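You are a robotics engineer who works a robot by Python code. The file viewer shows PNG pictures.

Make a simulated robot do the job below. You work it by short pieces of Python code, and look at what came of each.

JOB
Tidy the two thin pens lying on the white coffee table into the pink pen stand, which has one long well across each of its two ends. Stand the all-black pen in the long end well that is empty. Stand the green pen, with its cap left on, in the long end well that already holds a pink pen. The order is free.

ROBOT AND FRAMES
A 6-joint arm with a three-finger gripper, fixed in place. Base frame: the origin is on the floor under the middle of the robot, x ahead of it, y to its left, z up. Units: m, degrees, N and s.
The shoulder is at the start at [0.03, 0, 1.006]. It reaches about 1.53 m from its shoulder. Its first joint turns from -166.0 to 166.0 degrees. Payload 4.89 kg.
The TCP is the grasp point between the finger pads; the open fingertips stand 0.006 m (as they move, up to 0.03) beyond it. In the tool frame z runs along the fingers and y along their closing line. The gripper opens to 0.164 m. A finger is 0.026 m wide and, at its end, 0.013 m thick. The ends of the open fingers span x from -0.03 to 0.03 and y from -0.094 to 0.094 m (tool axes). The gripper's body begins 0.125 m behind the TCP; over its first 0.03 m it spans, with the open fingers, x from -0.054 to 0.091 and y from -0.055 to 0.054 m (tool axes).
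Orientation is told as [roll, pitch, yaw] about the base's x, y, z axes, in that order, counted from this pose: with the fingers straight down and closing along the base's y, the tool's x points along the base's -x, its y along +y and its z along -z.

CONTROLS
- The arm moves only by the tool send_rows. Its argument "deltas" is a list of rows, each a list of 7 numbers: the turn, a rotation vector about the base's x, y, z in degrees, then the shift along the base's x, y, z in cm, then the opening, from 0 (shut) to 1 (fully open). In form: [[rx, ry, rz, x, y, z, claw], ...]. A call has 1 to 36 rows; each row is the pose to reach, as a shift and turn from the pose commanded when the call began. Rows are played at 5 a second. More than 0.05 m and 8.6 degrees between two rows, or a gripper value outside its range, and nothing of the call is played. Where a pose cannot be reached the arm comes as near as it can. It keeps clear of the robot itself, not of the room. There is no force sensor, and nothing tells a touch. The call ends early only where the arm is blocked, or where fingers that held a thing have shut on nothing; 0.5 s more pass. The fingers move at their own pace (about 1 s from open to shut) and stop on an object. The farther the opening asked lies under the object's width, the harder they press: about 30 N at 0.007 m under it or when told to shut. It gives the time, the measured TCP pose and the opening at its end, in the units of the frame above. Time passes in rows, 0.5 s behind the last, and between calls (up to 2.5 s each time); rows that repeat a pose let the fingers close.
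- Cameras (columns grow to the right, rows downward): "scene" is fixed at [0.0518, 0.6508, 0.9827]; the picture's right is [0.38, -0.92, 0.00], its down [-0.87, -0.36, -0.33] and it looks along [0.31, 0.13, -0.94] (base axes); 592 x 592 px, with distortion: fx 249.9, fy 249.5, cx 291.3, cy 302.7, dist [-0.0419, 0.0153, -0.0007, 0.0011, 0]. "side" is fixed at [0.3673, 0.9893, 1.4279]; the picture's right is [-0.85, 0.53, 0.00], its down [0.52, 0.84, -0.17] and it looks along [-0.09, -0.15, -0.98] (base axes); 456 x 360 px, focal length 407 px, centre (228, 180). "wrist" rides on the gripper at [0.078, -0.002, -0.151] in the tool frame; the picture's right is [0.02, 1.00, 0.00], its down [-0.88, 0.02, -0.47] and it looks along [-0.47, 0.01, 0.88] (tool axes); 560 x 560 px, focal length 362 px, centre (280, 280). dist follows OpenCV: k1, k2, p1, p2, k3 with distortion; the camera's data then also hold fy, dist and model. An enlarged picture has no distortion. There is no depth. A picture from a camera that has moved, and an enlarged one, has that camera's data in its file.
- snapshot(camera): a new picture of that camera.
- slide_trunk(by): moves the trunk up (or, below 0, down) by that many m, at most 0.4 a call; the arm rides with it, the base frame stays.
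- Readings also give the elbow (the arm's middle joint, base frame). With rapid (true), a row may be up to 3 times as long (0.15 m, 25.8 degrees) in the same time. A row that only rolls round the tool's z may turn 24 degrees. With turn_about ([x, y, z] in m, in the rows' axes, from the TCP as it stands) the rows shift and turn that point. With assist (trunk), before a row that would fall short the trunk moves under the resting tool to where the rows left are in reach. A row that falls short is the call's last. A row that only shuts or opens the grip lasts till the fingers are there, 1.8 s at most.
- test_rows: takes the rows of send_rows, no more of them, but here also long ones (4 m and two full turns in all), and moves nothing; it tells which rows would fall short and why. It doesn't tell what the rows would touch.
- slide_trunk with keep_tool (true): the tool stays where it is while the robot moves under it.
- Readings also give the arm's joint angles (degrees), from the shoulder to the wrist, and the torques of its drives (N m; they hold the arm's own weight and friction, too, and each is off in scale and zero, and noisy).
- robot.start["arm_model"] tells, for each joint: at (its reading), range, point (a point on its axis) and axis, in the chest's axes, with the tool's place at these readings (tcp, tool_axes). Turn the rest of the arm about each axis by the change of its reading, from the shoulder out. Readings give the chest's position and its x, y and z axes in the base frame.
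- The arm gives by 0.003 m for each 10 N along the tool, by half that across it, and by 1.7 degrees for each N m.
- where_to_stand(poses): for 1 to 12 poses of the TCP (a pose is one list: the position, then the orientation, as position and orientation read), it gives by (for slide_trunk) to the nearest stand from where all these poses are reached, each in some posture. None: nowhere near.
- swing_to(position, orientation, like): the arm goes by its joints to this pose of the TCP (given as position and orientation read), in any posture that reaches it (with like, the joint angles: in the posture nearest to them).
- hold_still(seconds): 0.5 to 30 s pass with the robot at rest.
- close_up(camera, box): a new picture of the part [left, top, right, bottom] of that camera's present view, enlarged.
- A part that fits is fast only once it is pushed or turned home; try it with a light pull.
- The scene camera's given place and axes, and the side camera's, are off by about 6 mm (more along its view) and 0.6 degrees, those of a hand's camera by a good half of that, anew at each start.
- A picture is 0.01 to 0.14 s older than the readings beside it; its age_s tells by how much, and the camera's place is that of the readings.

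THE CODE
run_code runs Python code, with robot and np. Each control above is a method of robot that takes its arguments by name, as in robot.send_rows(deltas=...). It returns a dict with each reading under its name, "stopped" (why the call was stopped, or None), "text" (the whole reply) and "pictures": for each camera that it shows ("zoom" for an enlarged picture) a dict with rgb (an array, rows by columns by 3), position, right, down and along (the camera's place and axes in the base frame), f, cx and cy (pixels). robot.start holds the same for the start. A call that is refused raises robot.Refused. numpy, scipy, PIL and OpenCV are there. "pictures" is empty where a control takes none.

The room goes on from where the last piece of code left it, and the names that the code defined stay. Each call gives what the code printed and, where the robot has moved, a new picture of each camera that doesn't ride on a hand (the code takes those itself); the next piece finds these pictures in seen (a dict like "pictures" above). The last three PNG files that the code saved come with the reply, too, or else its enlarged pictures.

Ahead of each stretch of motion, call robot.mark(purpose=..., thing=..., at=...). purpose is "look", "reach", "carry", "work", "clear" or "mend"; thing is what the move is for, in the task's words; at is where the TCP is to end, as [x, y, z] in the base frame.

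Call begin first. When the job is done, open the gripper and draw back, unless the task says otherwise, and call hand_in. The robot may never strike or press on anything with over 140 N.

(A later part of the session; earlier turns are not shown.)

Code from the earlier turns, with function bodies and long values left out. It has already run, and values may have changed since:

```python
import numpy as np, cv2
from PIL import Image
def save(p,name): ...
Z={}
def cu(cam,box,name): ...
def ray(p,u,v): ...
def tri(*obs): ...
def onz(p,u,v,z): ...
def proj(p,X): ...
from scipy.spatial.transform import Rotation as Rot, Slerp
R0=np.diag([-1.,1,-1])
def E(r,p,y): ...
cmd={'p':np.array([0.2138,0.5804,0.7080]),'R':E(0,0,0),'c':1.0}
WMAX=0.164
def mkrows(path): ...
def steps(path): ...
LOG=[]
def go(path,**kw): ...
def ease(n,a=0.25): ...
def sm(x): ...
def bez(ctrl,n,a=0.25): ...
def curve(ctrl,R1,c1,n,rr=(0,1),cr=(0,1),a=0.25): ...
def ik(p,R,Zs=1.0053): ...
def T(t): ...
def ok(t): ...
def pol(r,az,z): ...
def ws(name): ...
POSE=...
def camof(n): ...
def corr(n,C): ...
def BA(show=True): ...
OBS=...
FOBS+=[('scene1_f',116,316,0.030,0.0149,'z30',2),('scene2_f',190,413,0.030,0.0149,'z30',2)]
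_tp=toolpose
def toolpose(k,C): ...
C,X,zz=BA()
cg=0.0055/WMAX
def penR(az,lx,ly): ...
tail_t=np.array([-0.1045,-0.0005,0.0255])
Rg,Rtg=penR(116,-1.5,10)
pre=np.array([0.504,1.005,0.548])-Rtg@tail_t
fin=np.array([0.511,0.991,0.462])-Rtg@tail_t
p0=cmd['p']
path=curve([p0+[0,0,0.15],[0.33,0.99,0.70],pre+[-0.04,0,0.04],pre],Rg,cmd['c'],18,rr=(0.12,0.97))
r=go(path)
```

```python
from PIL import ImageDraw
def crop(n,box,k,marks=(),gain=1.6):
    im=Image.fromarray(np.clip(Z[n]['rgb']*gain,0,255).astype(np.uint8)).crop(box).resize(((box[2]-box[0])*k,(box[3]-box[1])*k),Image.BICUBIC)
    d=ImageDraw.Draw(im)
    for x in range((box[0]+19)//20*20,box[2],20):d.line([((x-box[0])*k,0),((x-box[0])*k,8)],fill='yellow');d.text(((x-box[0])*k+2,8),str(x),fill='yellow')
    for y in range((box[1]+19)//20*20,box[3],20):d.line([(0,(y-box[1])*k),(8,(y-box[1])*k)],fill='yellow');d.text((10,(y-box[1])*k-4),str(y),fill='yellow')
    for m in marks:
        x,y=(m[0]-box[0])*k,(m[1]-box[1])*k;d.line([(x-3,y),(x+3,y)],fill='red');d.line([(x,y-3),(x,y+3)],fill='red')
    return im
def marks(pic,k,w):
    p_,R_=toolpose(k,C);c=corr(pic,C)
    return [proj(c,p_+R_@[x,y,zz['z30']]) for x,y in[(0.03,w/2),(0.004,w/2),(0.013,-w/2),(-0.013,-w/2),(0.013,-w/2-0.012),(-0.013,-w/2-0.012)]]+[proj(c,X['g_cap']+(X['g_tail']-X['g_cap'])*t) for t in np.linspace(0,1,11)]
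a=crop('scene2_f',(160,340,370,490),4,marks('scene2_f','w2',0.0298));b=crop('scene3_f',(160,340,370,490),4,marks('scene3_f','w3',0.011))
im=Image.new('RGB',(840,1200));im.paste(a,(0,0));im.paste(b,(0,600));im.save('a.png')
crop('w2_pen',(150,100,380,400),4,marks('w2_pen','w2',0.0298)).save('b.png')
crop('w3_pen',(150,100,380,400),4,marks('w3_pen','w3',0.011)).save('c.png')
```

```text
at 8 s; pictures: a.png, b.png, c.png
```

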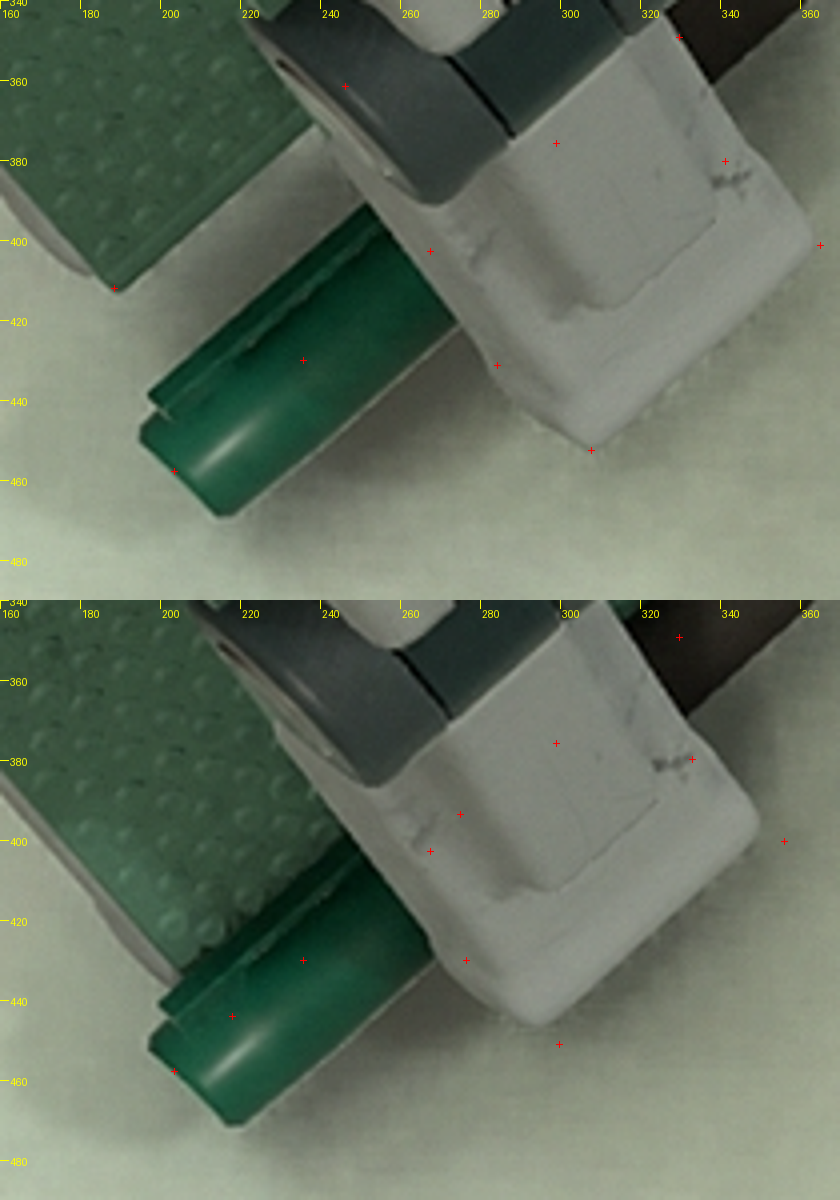

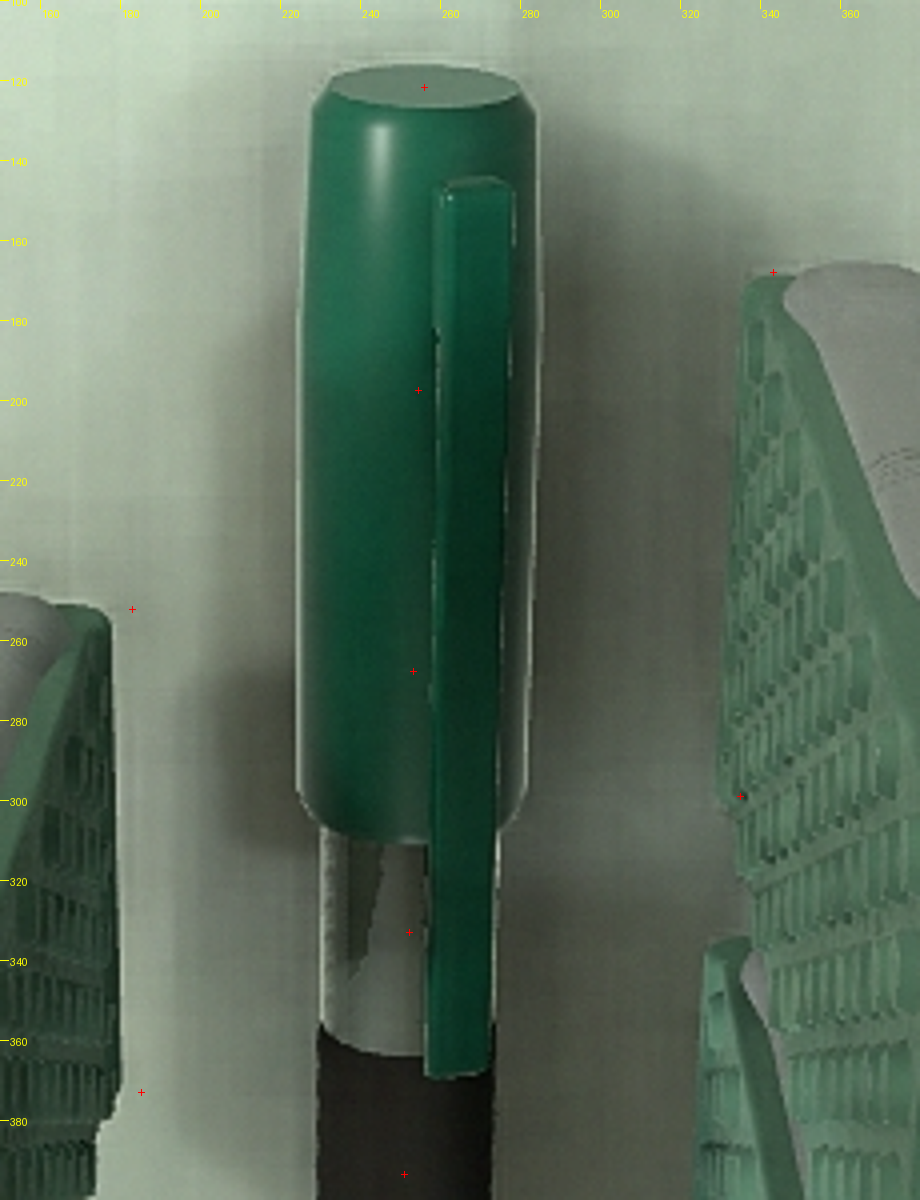

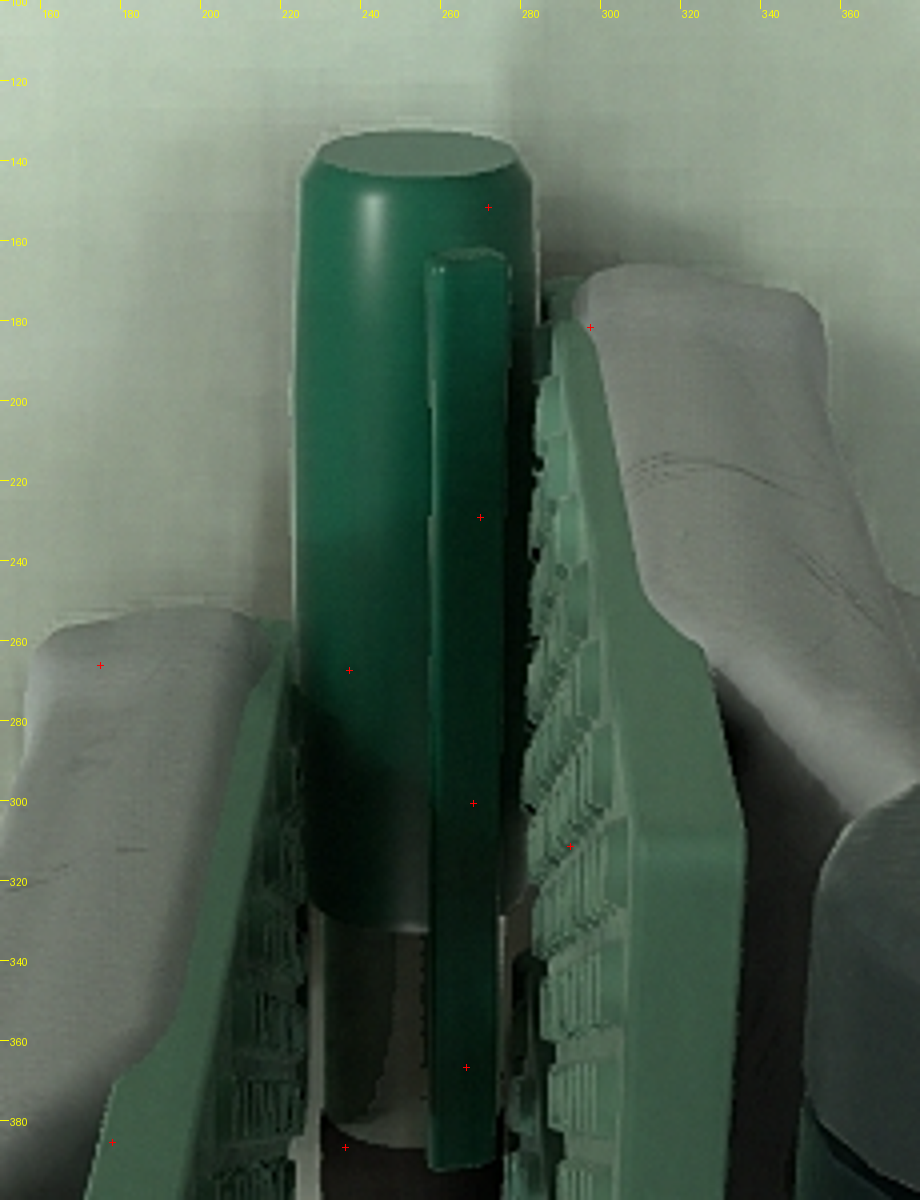

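```python
Wp=np.array([0.078,-0.002,-0.151])
As=[(POSE[k][1].as_matrix()@R0).T@np.array([Z[k]['right'],Z[k]['down'],Z[k]['along']]).T for k in POSE]
WA=Rot.from_matrix(np.array(As)).mean().as_matrix()
for k in POSE:print(k,(POSE[k][1].as_matrix()@R0).T@(Z[k]['position']-POSE[k][0]))
CMDP={'w0':(np.array([0.2138,0.5804,0.7080]),E(0,0,0)),'w1':(LOG[0][0]['p'],LOG[0][0]['R']),'w2':(LOG[1][0]['p'],LOG[1][0]['R']),'w3':(LOG[2][0]['p'],LOG[2][0]['R'])}
READ=dict(POSE)
for k in CMDP:
    print(k,'read-cmd',READ[k][0]-CMDP[k][0])
    POSE[k]=(0.4*READ[k][0]+0.6*CMDP[k][0],READ[k][1])
def corr(n,C):
    p=dict(Z[n]);c=camof(n);d=C[c]
    if c=='wrist':
        p_,R_=_tp(n.split('_')[0],C);A=R_@WA;pos=p_+R_@Wp
    else:
        A=np.array([p['right'],p['down'],p['along']]).T;pos=p['position']
    p['position']=pos+A@d[:3];p['right'],p['down'],p['along']=(A@Rot.from_rotvec(d[3:]).as_matrix()).T
    return p
OBS=[o for o in OBS if not(o[0]=='g_cap' and o[1]=='scene_green')]+[('g_cap','scene2_f',206,459.5,1.0)]
OBS+=[('bclip','w4',46.5,232,0.7),('kclip','w4',291,417,0.8),('m2','w4',281,512,0.8)]
FOBS=[f for f in FOBS if f[0]!='scene2_f']+[('scene2_f',189.5,413,0.030,0.0149,'z30',0.8),('w2_pen',336.5,169,0.030,0.0149,'z30',1),('w2_pen',177,252,0.013,-0.0149,'z30',1),('w2_pen',180,378,-0.013,-0.0149,'z30',2),('w2_pen',329,301,0.004,0.0149,'z30',2),('w2_pen',327,334,-0.004,0.0149,'z30',1.5)]
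C,X,zz=BA()
p_,R_=toolpose('w2',C)
for n in('g_cap','g_b2','g_b1','g_tail'):print(n,R_.T@(X[n]-p_))
print(p_)
```

```text
w0 [ 0.0796 -0.0008 -0.1521]
w1 [ 0.0793 -0.0013 -0.1507]
w2 [ 0.0795 -0.0025 -0.1499]
w3 [ 0.0818 -0.0033 -0.1496]
w4 [ 0.0794 -0.0007 -0.1492]
w0 read-cmd [-0.0004  0.0002 -0.0006]
w1 read-cmd [-0.0006 -0.0001  0.0017]
w2 read-cmd [0.0012 0.0004 0.0008]
w3 read-cmd [ 0.001  -0.0007 -0.0006]
cost 18.665627725677528 n 89 max 2.472222402052779 69
wrist [2.8722 0.8871 1.7176] [ 0.0918  0.0909 -0.0972]
side [0.7089 1.9035 4.464 ] [-0.2729  0.2162 -0.0535]
scene [-1.8874 -0.4111  1.4649] [-0.1077 -0.2838 -0.177 ]
w0 [-0.223  -0.0847 -0.0952] [-0.0408  0.0785  0.0031]
w1 [-0.2881  0.2118  0.1698] [-0.0128 -0.0332 -0.006 ]
w2 [ 0.2016 -0.1959  0.1665] [-0.0167 -0.0458 -0.0144]
w3 [0. 0. 0.] [-0. -0.  0.]
w4 [ 0.309   0.0109 -0.2086] [0.0306 0.0146 0.0784]
b_sh [0.0387 0.9195 0.4219] [1.  1.1 2.9]
b_tail [0.0828 1.0152 0.4223] [0.9 1.2 2.6]
bcap [0.1503 0.841  0.4253] [0.6 0.8 1.5]
bclip [0.1824 0.8165 0.4202] [0.6 0.7 1.3]
div1a [0.5807 0.9361 0.5173] [1.8 1.2 2.3]
div1b [0.581  1.0261 0.5172] [1.7 1.4 2.3]
div2a [0.518  0.9367 0.5184] [1.6 1.2 2.4]
div2b [0.5187 1.0258 0.5165] [1.5 1.3 2.2]
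g_b1 [0.3014 0.9471 0.4237] [0.8 0.6 1.7]
g_b2 [0.2636 0.9602 0.423 ] [0.7 0.5 1.6]
g_cap [0.1995 0.9826 0.4234] [0.4 0.4 1.4]
g_clip0 [0.2026 0.9842 0.4315] [1.4 0.5 6.5]
g_clip1 [0.2456 0.9693 0.4288] [1.7 0.6 4.1]
g_tail [0.333  0.936  0.4214] [0.9 0.7 1.7]
kclip [0.4313 0.9186 0.4247] [2.3 0.9 2.4]
m1 [0.5108 0.7597 0.4256] [1.2 0.8 1.8]
m2 [0.5267 0.8634 0.4267] [1.2 0.8 1.8]
m3 [0.7487 0.8151 0.4277] [2.5 1.3 2.7]
{'z164': np.float64(0.00557613785642918), 'z30': np.float64(0.027526800388894875)} {'z164': np.float64(0.0009019108368923705), 'z30': np.float64(0.0010838021386687833)}
g_cap [ 0.0374 -0.0002  0.0312]
g_b2 [-0.0305 -0.0003  0.0315]
g_b1 [-0.0706 -0.0002  0.0306]
g_tail [-0.104  -0.0003  0.0328]
[0.2349 0.9704 0.4545]
at 8 s; pictures: none, as the robot has not moved
```

```python
cs4=corr('scene4_g',C);cw4=corr('w4_pen',C)
a=[onz(cs4,140,422,0.4234),onz(cw4,163,68,0.4234)];b=[onz(cs4,417,138,0.4222),onz(cw4,257,516,0.4222)];print(a,b)
g_c=np.mean(a,0);g_t=np.mean(b,0);u=g_c-g_t;u[2]=0;Lg=np.linalg.norm(u);u/=Lg
yawg=np.degrees(np.arctan2(-u[1],-u[0]));G=g_c-0.038*u;print(Lg,yawg,G)
path=curve([[G[0]+0.005,G[1],0.53],[G[0],G[1],0.50],[G[0],G[1],0.454]],E(0,0,yawg),0.030/WMAX,8,rr=(0,0.75),cr=(0,0.1),a=0.35)
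print(steps(path))
robot.mark(purpose='mend',thing='green pen',at=[float(G[0]),float(G[1]),0.444])
r=go(path)
def note(k):
    READ[k]=(np.array(r['position']),E(*r['orientation']));CMDP[k]=(cmd['p'].copy(),cmd['R']);POSE[k]=(0.5*READ[k][0]+0.5*CMDP[k][0],READ[k][1]);print('read-cmd',READ[k][0]-CMDP[k][0])
note('w5')
def cu(cam,box,name):
    p=robot.close_up(camera=cam,box=box)['pictures']['zoom'];save(p,name+'.png');Z[name]=p;return p
def ws(name):
    p=robot.snapshot(camera='wrist')['pictures']['wrist'];Z[name]=p;save(p,name+'.png');return p
ws('w5');cu('wrist',[180,130,390,340],'w5_pen');cu('scene',[165,215,245,295],'scene5_f')
a=crop('scene2_f',(160,340,370,490),4);b=crop('scene5_f',(160,340,370,490),4)
im=Image.new('RGB',(840,1200));im.paste(a,(0,0));im.paste(b,(0,600));im.save('a.png')
```

```text
[array([0.2009, 0.9802, 0.4234]), array([0.2014, 0.9799, 0.4234])] [array([0.3377, 0.9455, 0.4222]), array([0.3368, 0.9443, 0.4222])]
0.14058533746064203 -14.476717384179205 [0.2379 0.9705 0.4234]
(8, np.float64(0.018928758636620874), np.float64(3.7295108288114873))
time: 10.0
position: [0.2385, 0.9704, 0.4548]
orientation: [0.2, 0.0, -14.5]
gripper_width: 0.0299
joint angles: [-77.9, 72.0, 0.0, 143.2, 0.0, 89.8, 92.4]
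joint torques: [-0.88, -51.47, -2.31, -29.12, 0.09, -0.39, 0.18]
elbow: [0.1454, 0.5542, 1.1904]
joints allow a turn about the tool's z of: [80.0, -260.0]
trunk travel left (down, up): [-0.053, 0.337]
chest position: [0.0005, 0.0004, 1.0053]
chest axes: [[1.0, 0.0, 0.0], [0.0, 1.0, 0.0], [0.0, 0.0, 1.0]]
stopped None cmd [0.2379 0.9705 0.454 ] [  0.       0.     -14.4767]
read-cmd [ 0.0006 -0.0001  0.0008]
at 10 s; pictures: scene, side, w5_pen.png, scene5_f.png, a.png
```

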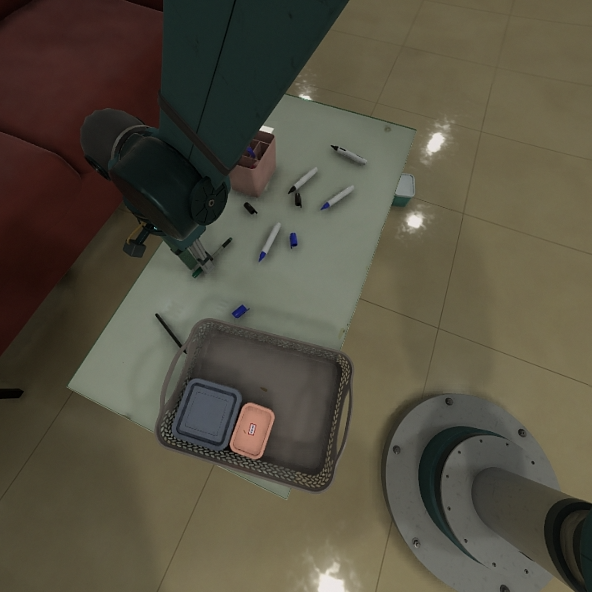

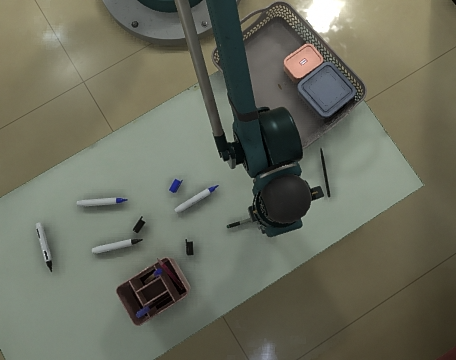

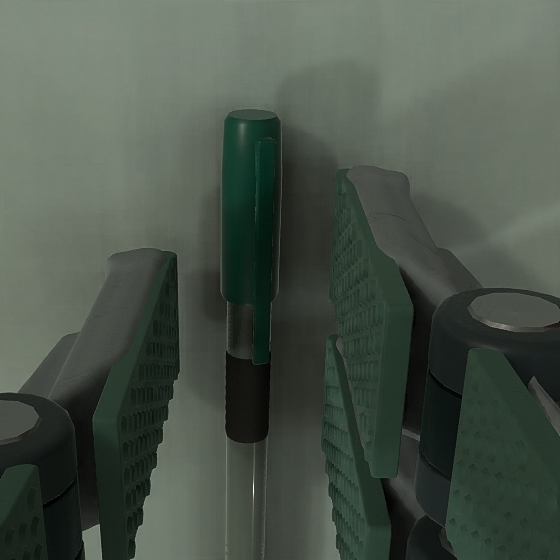

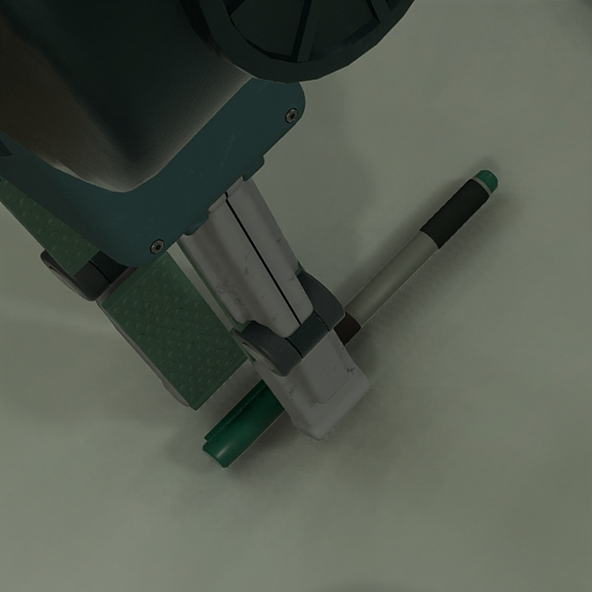

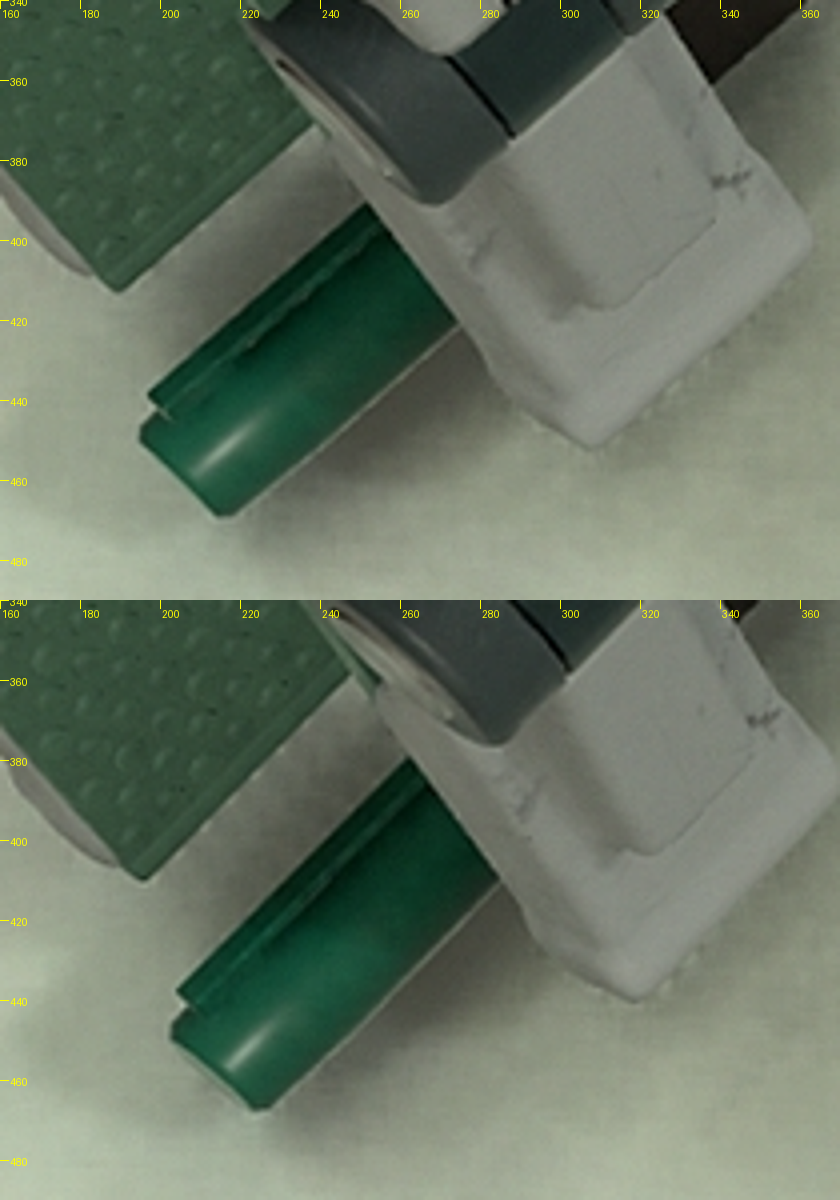

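```python
p0=cmd['p'].copy();R_=cmd['R']
p1=p0+[-0.0006,-0.0005,-0.011]
path=[(p0+(p1-p0)*0.4,R_,0.022/WMAX),(p0+(p1-p0)*0.8,R_,0.016/WMAX),(p1,R_,0.016/WMAX)]
r=go(path);note('w6')
ws('w6');cu('wrist',[180,130,390,340],'w6_pen');cu('scene',[165,215,245,295],'scene6_f')
a=crop('scene5_f',(170,340,380,490),4);b=crop('scene6_f',(170,340,380,490),4)
im=Image.new('RGB',(840,1200));im.paste(a,(0,0));im.paste(b,(0,600));im.save('a.png')
def shift(n1,n2,box,m=40):
    g=lambda n:cv2.cvtColor(Z[n]['rgb'],cv2.COLOR_RGB2GRAY).astype(np.float32)
    t=g(n1)[box[1]:box[3],box[0]:box[2]];s=g(n2)[box[1]-m:box[3]+m,box[0]-m:box[2]+m]
    q=cv2.matchTemplate(s,t,cv2.TM_CCOEFF_NORMED);y,x=np.unravel_index(q.argmax(),q.shape)
    f=lambda a,b,c:0.5*(a-c)/(a-2*b+c)
    return np.array([x+f(*q[y,x-1:x+2])-m,y+f(*q[y-1:y+2,x])-m]),q.max()
print('screw 5->6',shift('scene5_f','scene6_f',(143,232,171,260)),'2->3',shift('scene2_f','scene3_f',(118,251,146,279)))
print('cap 5->6',shift('w5_pen','w6_pen',(215,100,290,135)),'2->3',shift('w2_pen','w3_pen',(218,107,293,142)))
```

```text
time: 10.8
position: [0.2379, 0.971, 0.447]
orientation: [0.2, 0.0, -14.5]
gripper_width: 0.0159
joint angles: [-77.9, 72.6, 0.0, 143.4, 0.0, 89.8, 92.4]
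joint torques: [-0.47, -48.14, -3.21, -25.07, 0.04, -0.26, 0.08]
elbow: [0.1503, 0.5547, 1.1821]
joints allow a turn about the tool's z of: [80.0, -260.0]
trunk travel left (down, up): [-0.053, 0.337]
chest position: [0.0004, 0.0002, 1.0054]
chest axes: [[1.0, 0.0, 0.0001], [0.0, 1.0, 0.0003], [-0.0001, -0.0003, 1.0]]
stopped None cmd [0.2373 0.97   0.443 ] [  0.       0.     -14.4767]
read-cmd [0.0006 0.001  0.004 ]
screw 5->6 (array([11.1504, 15.1171]), np.float32(0.8114425)) 2->3 (array([11.4772, 22.2791]), np.float32(0.36767134))
cap 5->6 (array([-0.8608,  8.7761]), np.float32(0.9706887)) 2->3 (array([-1.4812, 16.63  ]), np.float32(0.9675277))
at 11 s; pictures: scene, side, w6_pen.png, scene6_f.png, a.png
```

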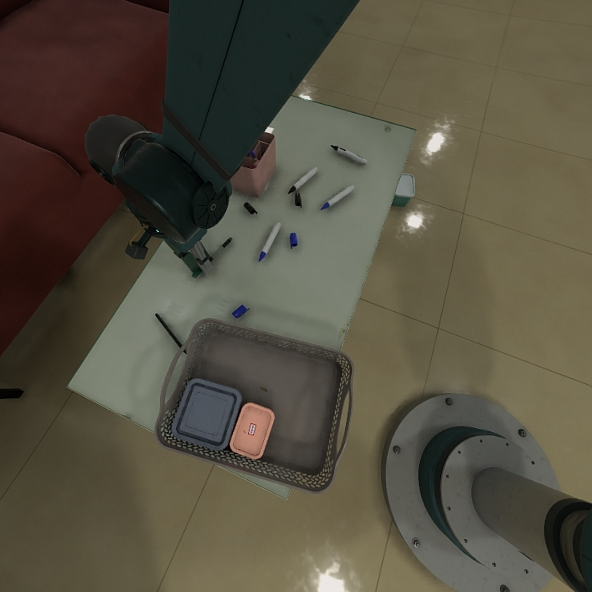

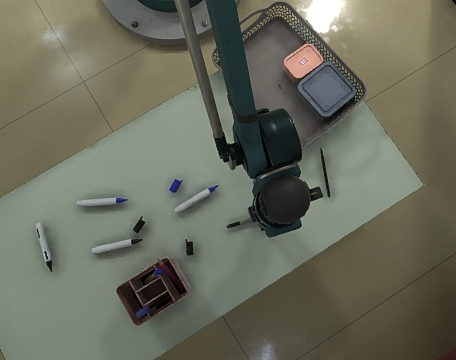

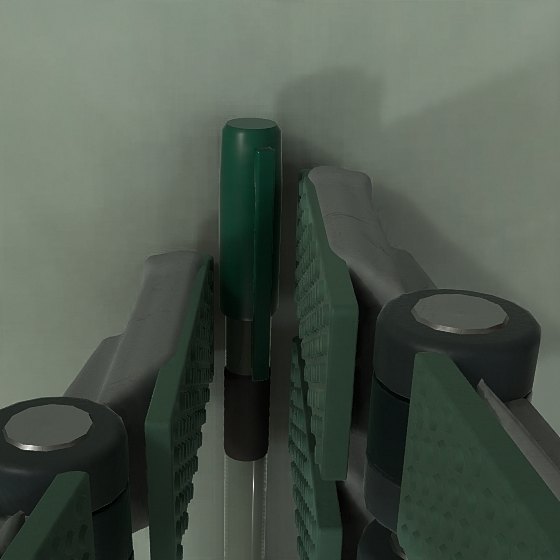

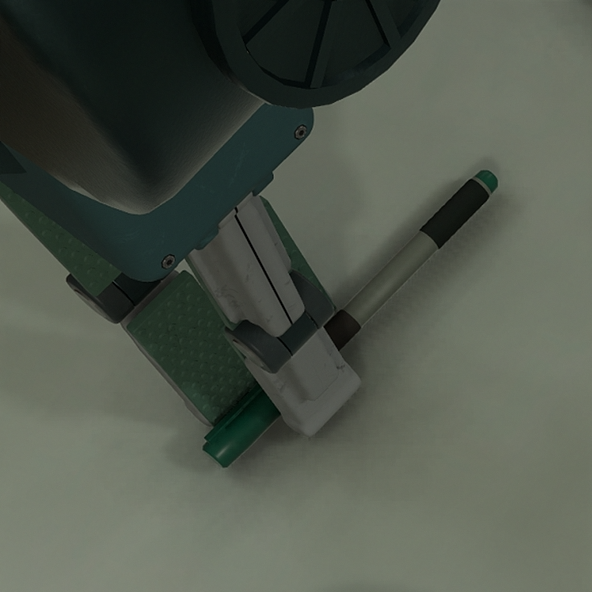

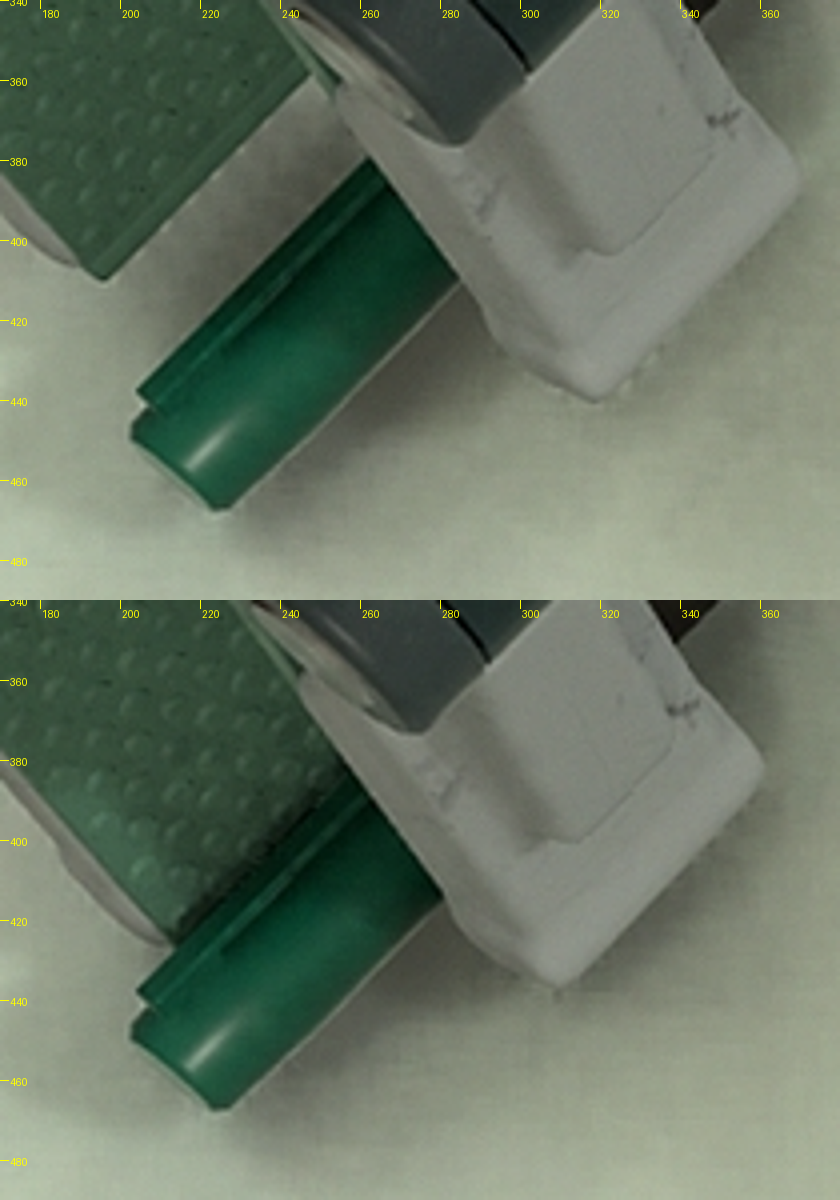

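```python
p1=cmd['p']+[0,0,0.0015];R_=cmd['R']
r=go([(p1,R_,0.0),(p1,R_,0.0),(p1,R_,0.0),(p1,R_,0.0)]);note('w7')
ws('w7');cu('wrist',[180,130,390,340],'w7_pen');cu('scene',[165,215,245,295],'scene7_f');cu('wrist',[228,168,322,262],'w7_tip')
a=crop('w3_pen',(180,100,340,400),3);b=crop('w6_pen',(180,100,340,400),3);c=crop('w7_pen',(180,100,340,400),3)
im=Image.new('RGB',(1440,900));im.paste(a,(0,0));im.paste(b,(480,0));im.paste(c,(960,0));im.save('a.png')
```

```text
time: 12.0
position: [0.2379, 0.9707, 0.4465]
orientation: [0.1, 0.0, -14.5]
gripper_width: 0.0106
joint angles: [-77.9, 72.7, 0.0, 143.4, 0.0, 89.9, 92.4]
joint torques: [-0.83, -49.94, -2.81, -25.95, -0.02, -0.37, 0.11]
elbow: [0.1468, 0.5515, 1.1831]
joints allow a turn about the tool's z of: [80.0, -260.0]
trunk travel left (down, up): [-0.053, 0.337]
chest position: [0.0005, 0.0002, 1.0053]
chest axes: [[1.0, 0.0, 0.0], [0.0, 1.0, 0.0002], [0.0, -0.0002, 1.0]]
stopped None cmd [0.2373 0.97   0.4445] [  0.       0.     -14.4767]
read-cmd [0.0006 0.0007 0.002 ]
at 12 s; pictures: scene, side, scene7_f.png, w7_tip.png, a.png
```

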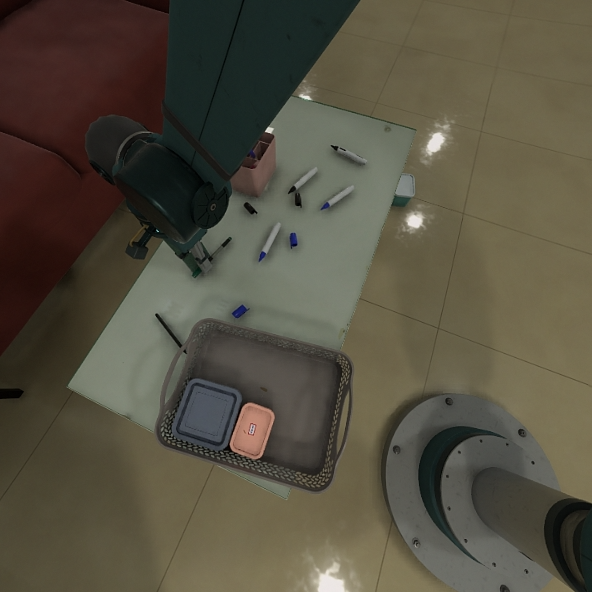

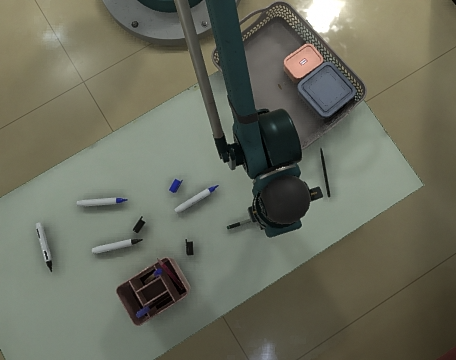

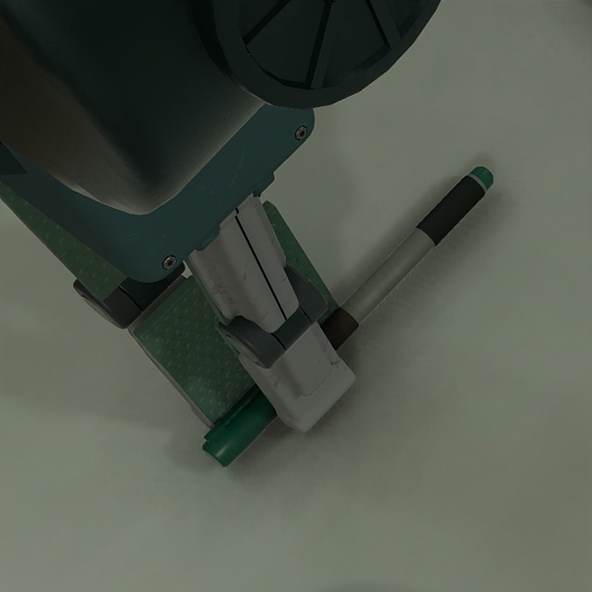

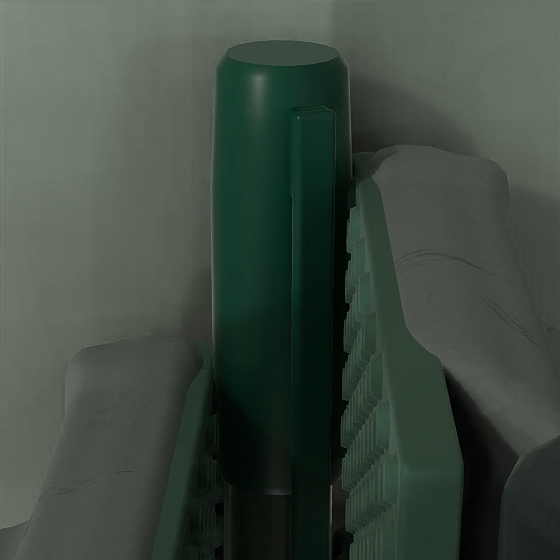

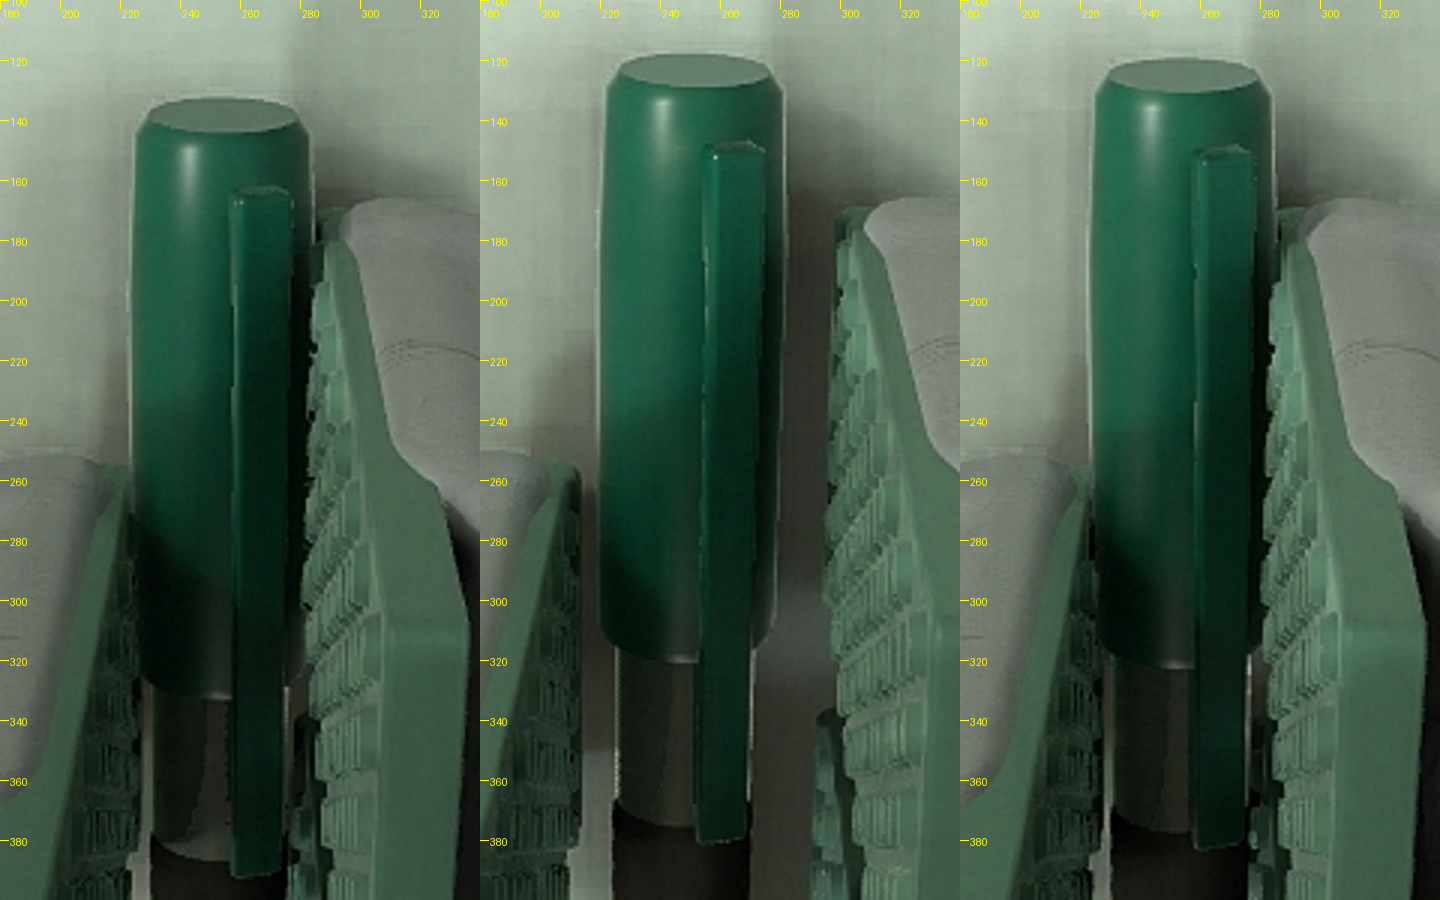

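```python
p0=cmd['p'].copy();R_=cmd['R']
robot.mark(purpose='carry',thing='green pen',at=[float(v) for v in fin])
r=go([(p0+[0,0,dz],R_,0.0) for dz in (0.003,0.009,0.018,0.028,0.035)]);note('w8')
ws('w8');cu('wrist',[180,130,390,340],'w8_pen');cu('scene',[165,205,245,285],'scene8_f')
```

```text
time: 13.3
position: [0.2373, 0.9705, 0.4797]
orientation: [0.1, 0.0, -14.5]
gripper_width: 0.0106
joint angles: [-77.9, 69.9, 0.0, 142.3, 0.0, 89.9, 92.4]
joint torques: [-0.78, -51.39, -2.83, -28.98, 0.01, -0.37, 0.11]
elbow: [0.1456, 0.5441, 1.21]
joints allow a turn about the tool's z of: [80.0, -260.0]
trunk travel left (down, up): [-0.053, 0.337]
chest position: [0.0005, 0.0002, 1.0053]
chest axes: [[1.0, 0.0, 0.0], [0.0, 1.0, 0.0002], [0.0, -0.0002, 1.0]]
stopped None cmd [0.2373 0.97   0.4795] [  0.       0.     -14.4767]
read-cmd [-0.      0.0005  0.0002]
at 13 s; pictures: scene, side, w8.png, w8_pen.png, scene8_f.png
```

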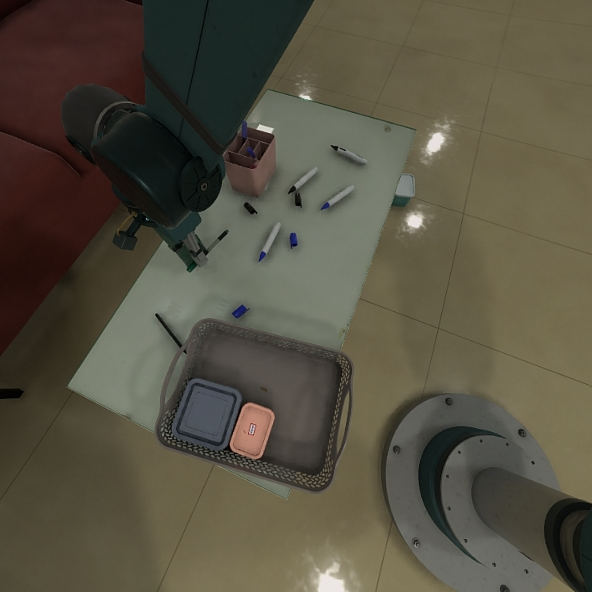

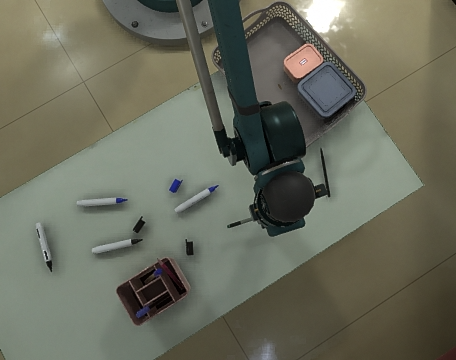

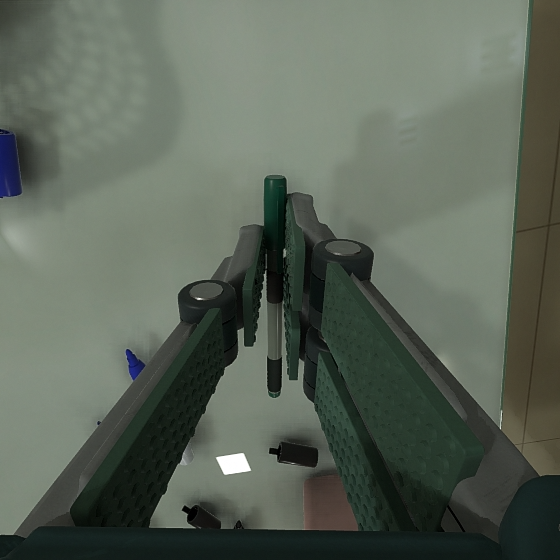

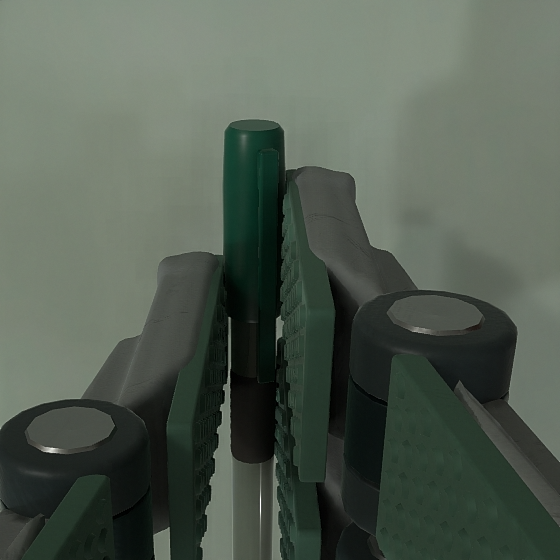

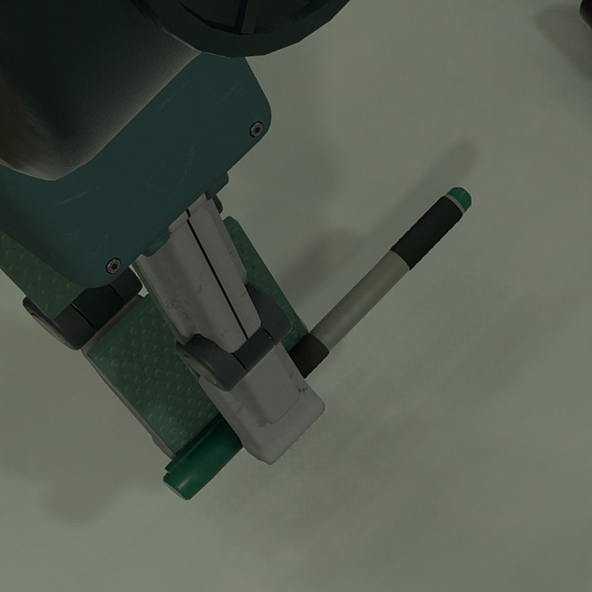

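```python
print('slip',shift('w7_pen','w8_pen',(215,110,290,145)),shift('w7','w8',(264,350,286,400),10))
p_,R_=toolpose('w8',C)
T_,e=tri((corr('w8',C),274,394.5),(corr('scene8_f',C),463,192));tail_t=R_.T@(T_-p_);print(tail_t,e)
T_,e=tri((corr('w8_pen',C),254,126),(corr('scene8_f',C),175,490));print(R_.T@(T_-p_),e)
assert abs(tail_t[2]-0.025)<0.005 and abs(tail_t[0]+0.103)<0.005
pre=np.array([0.504,1.005,0.548])-Rtg@tail_t
fin=np.array([0.511,0.991,0.463])-Rtg@tail_t
p0=cmd['p']
path=curve([p0+[0,0,0.12],[0.33,0.99,0.70],pre+[-0.04,0,0.04],pre],Rg,0.0,18,rr=(0.05,0.97))
print(steps(path),min((p+R.as_matrix()@R0@tail_t)[2] for p,R,c in path))
o,s=ok(path);print(s);assert o
r=go(path);note('w9')
ws('w9');cu('scene',[195,85,295,185],'scene9_s');cu('side',[105,245,200,340],'side9_s')
```

```text
slip (array([-0.0433, -0.0462]), np.float32(0.9420018)) (array([-0.1829,  0.083 ]), np.float32(0.87589127))
[-0.1016  0.0013  0.0225] [np.float64(0.0004777308945480002), np.float64(0.0004777308945479932)]
[ 0.0387 -0.0005  0.0221] [np.float64(0.00010045849049405067), np.float64(0.0001004584904940467)]
(18, np.float64(0.026608731917717388), np.float64(6.900824540648917)) 0.46160207947803267
every row is in reach
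time: 17.5
position: [0.5113, 1.0025, 0.6529]
orientation: [-16.9, 80.1, -81.1]
gripper_width: 0.0106
joint angles: [-50.5, 74.3, 0.0, 148.3, 79.5, 65.9, 97.3]
joint torques: [-0.1, -51.66, -2.55, -27.44, 3.18, -0.51, 0.09]
elbow: [0.3928, 0.4412, 1.1668]
joints allow a turn about the tool's z of: [70.0, -270.0]
trunk travel left (down, up): [-0.053, 0.337]
chest position: [0.0004, 0.0004, 1.0053]
chest axes: [[1.0, -0.0001, 0.0001], [0.0001, 1.0, 0.0], [-0.0001, 0.0, 1.0]]
stopped None cmd [0.5099 1.0021 0.6519] [-17.2968  79.8926 -81.5529]
read-cmd [0.0014 0.0004 0.001 ]
at 17 s; pictures: scene, side, w9.png, scene9_s.png, side9_s.png
```

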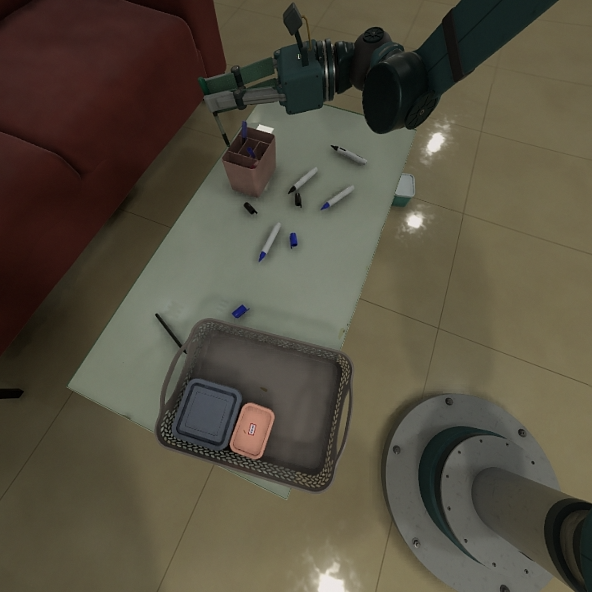

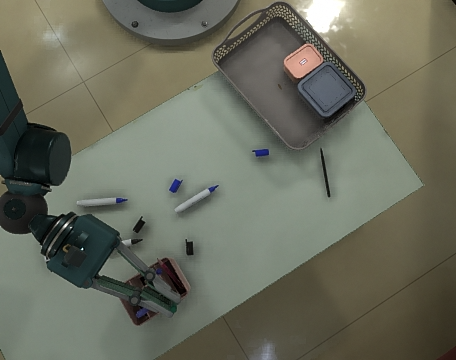

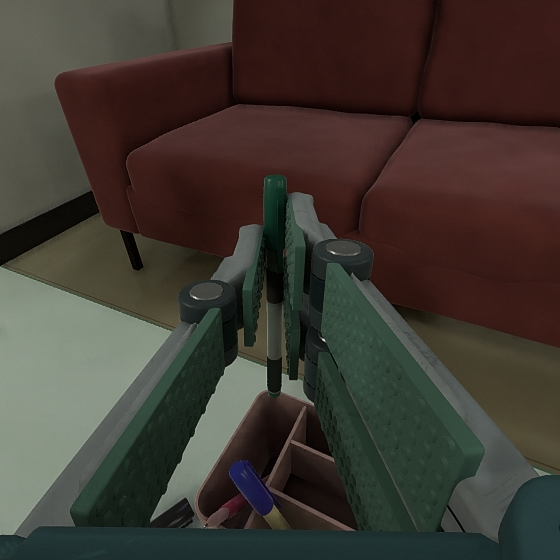

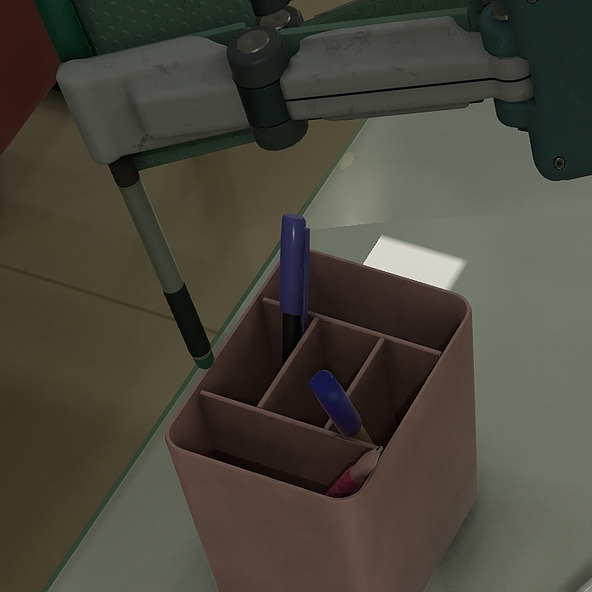

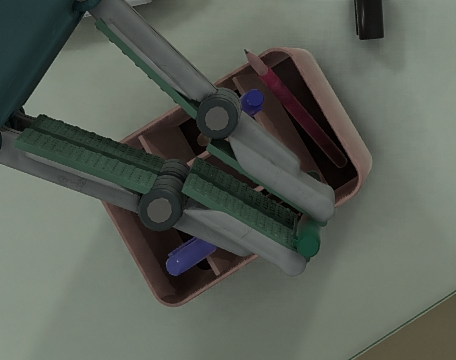

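```python
cu('wrist',[185,365,355,535],'w9_s')
crop('w9_s',(0,0,560,560),2).save('a.png')
crop('scene9_s',(150,290,410,520),4).save('b.png')
```

```text
at 17 s; pictures: w9_s.png, a.png, b.png
```

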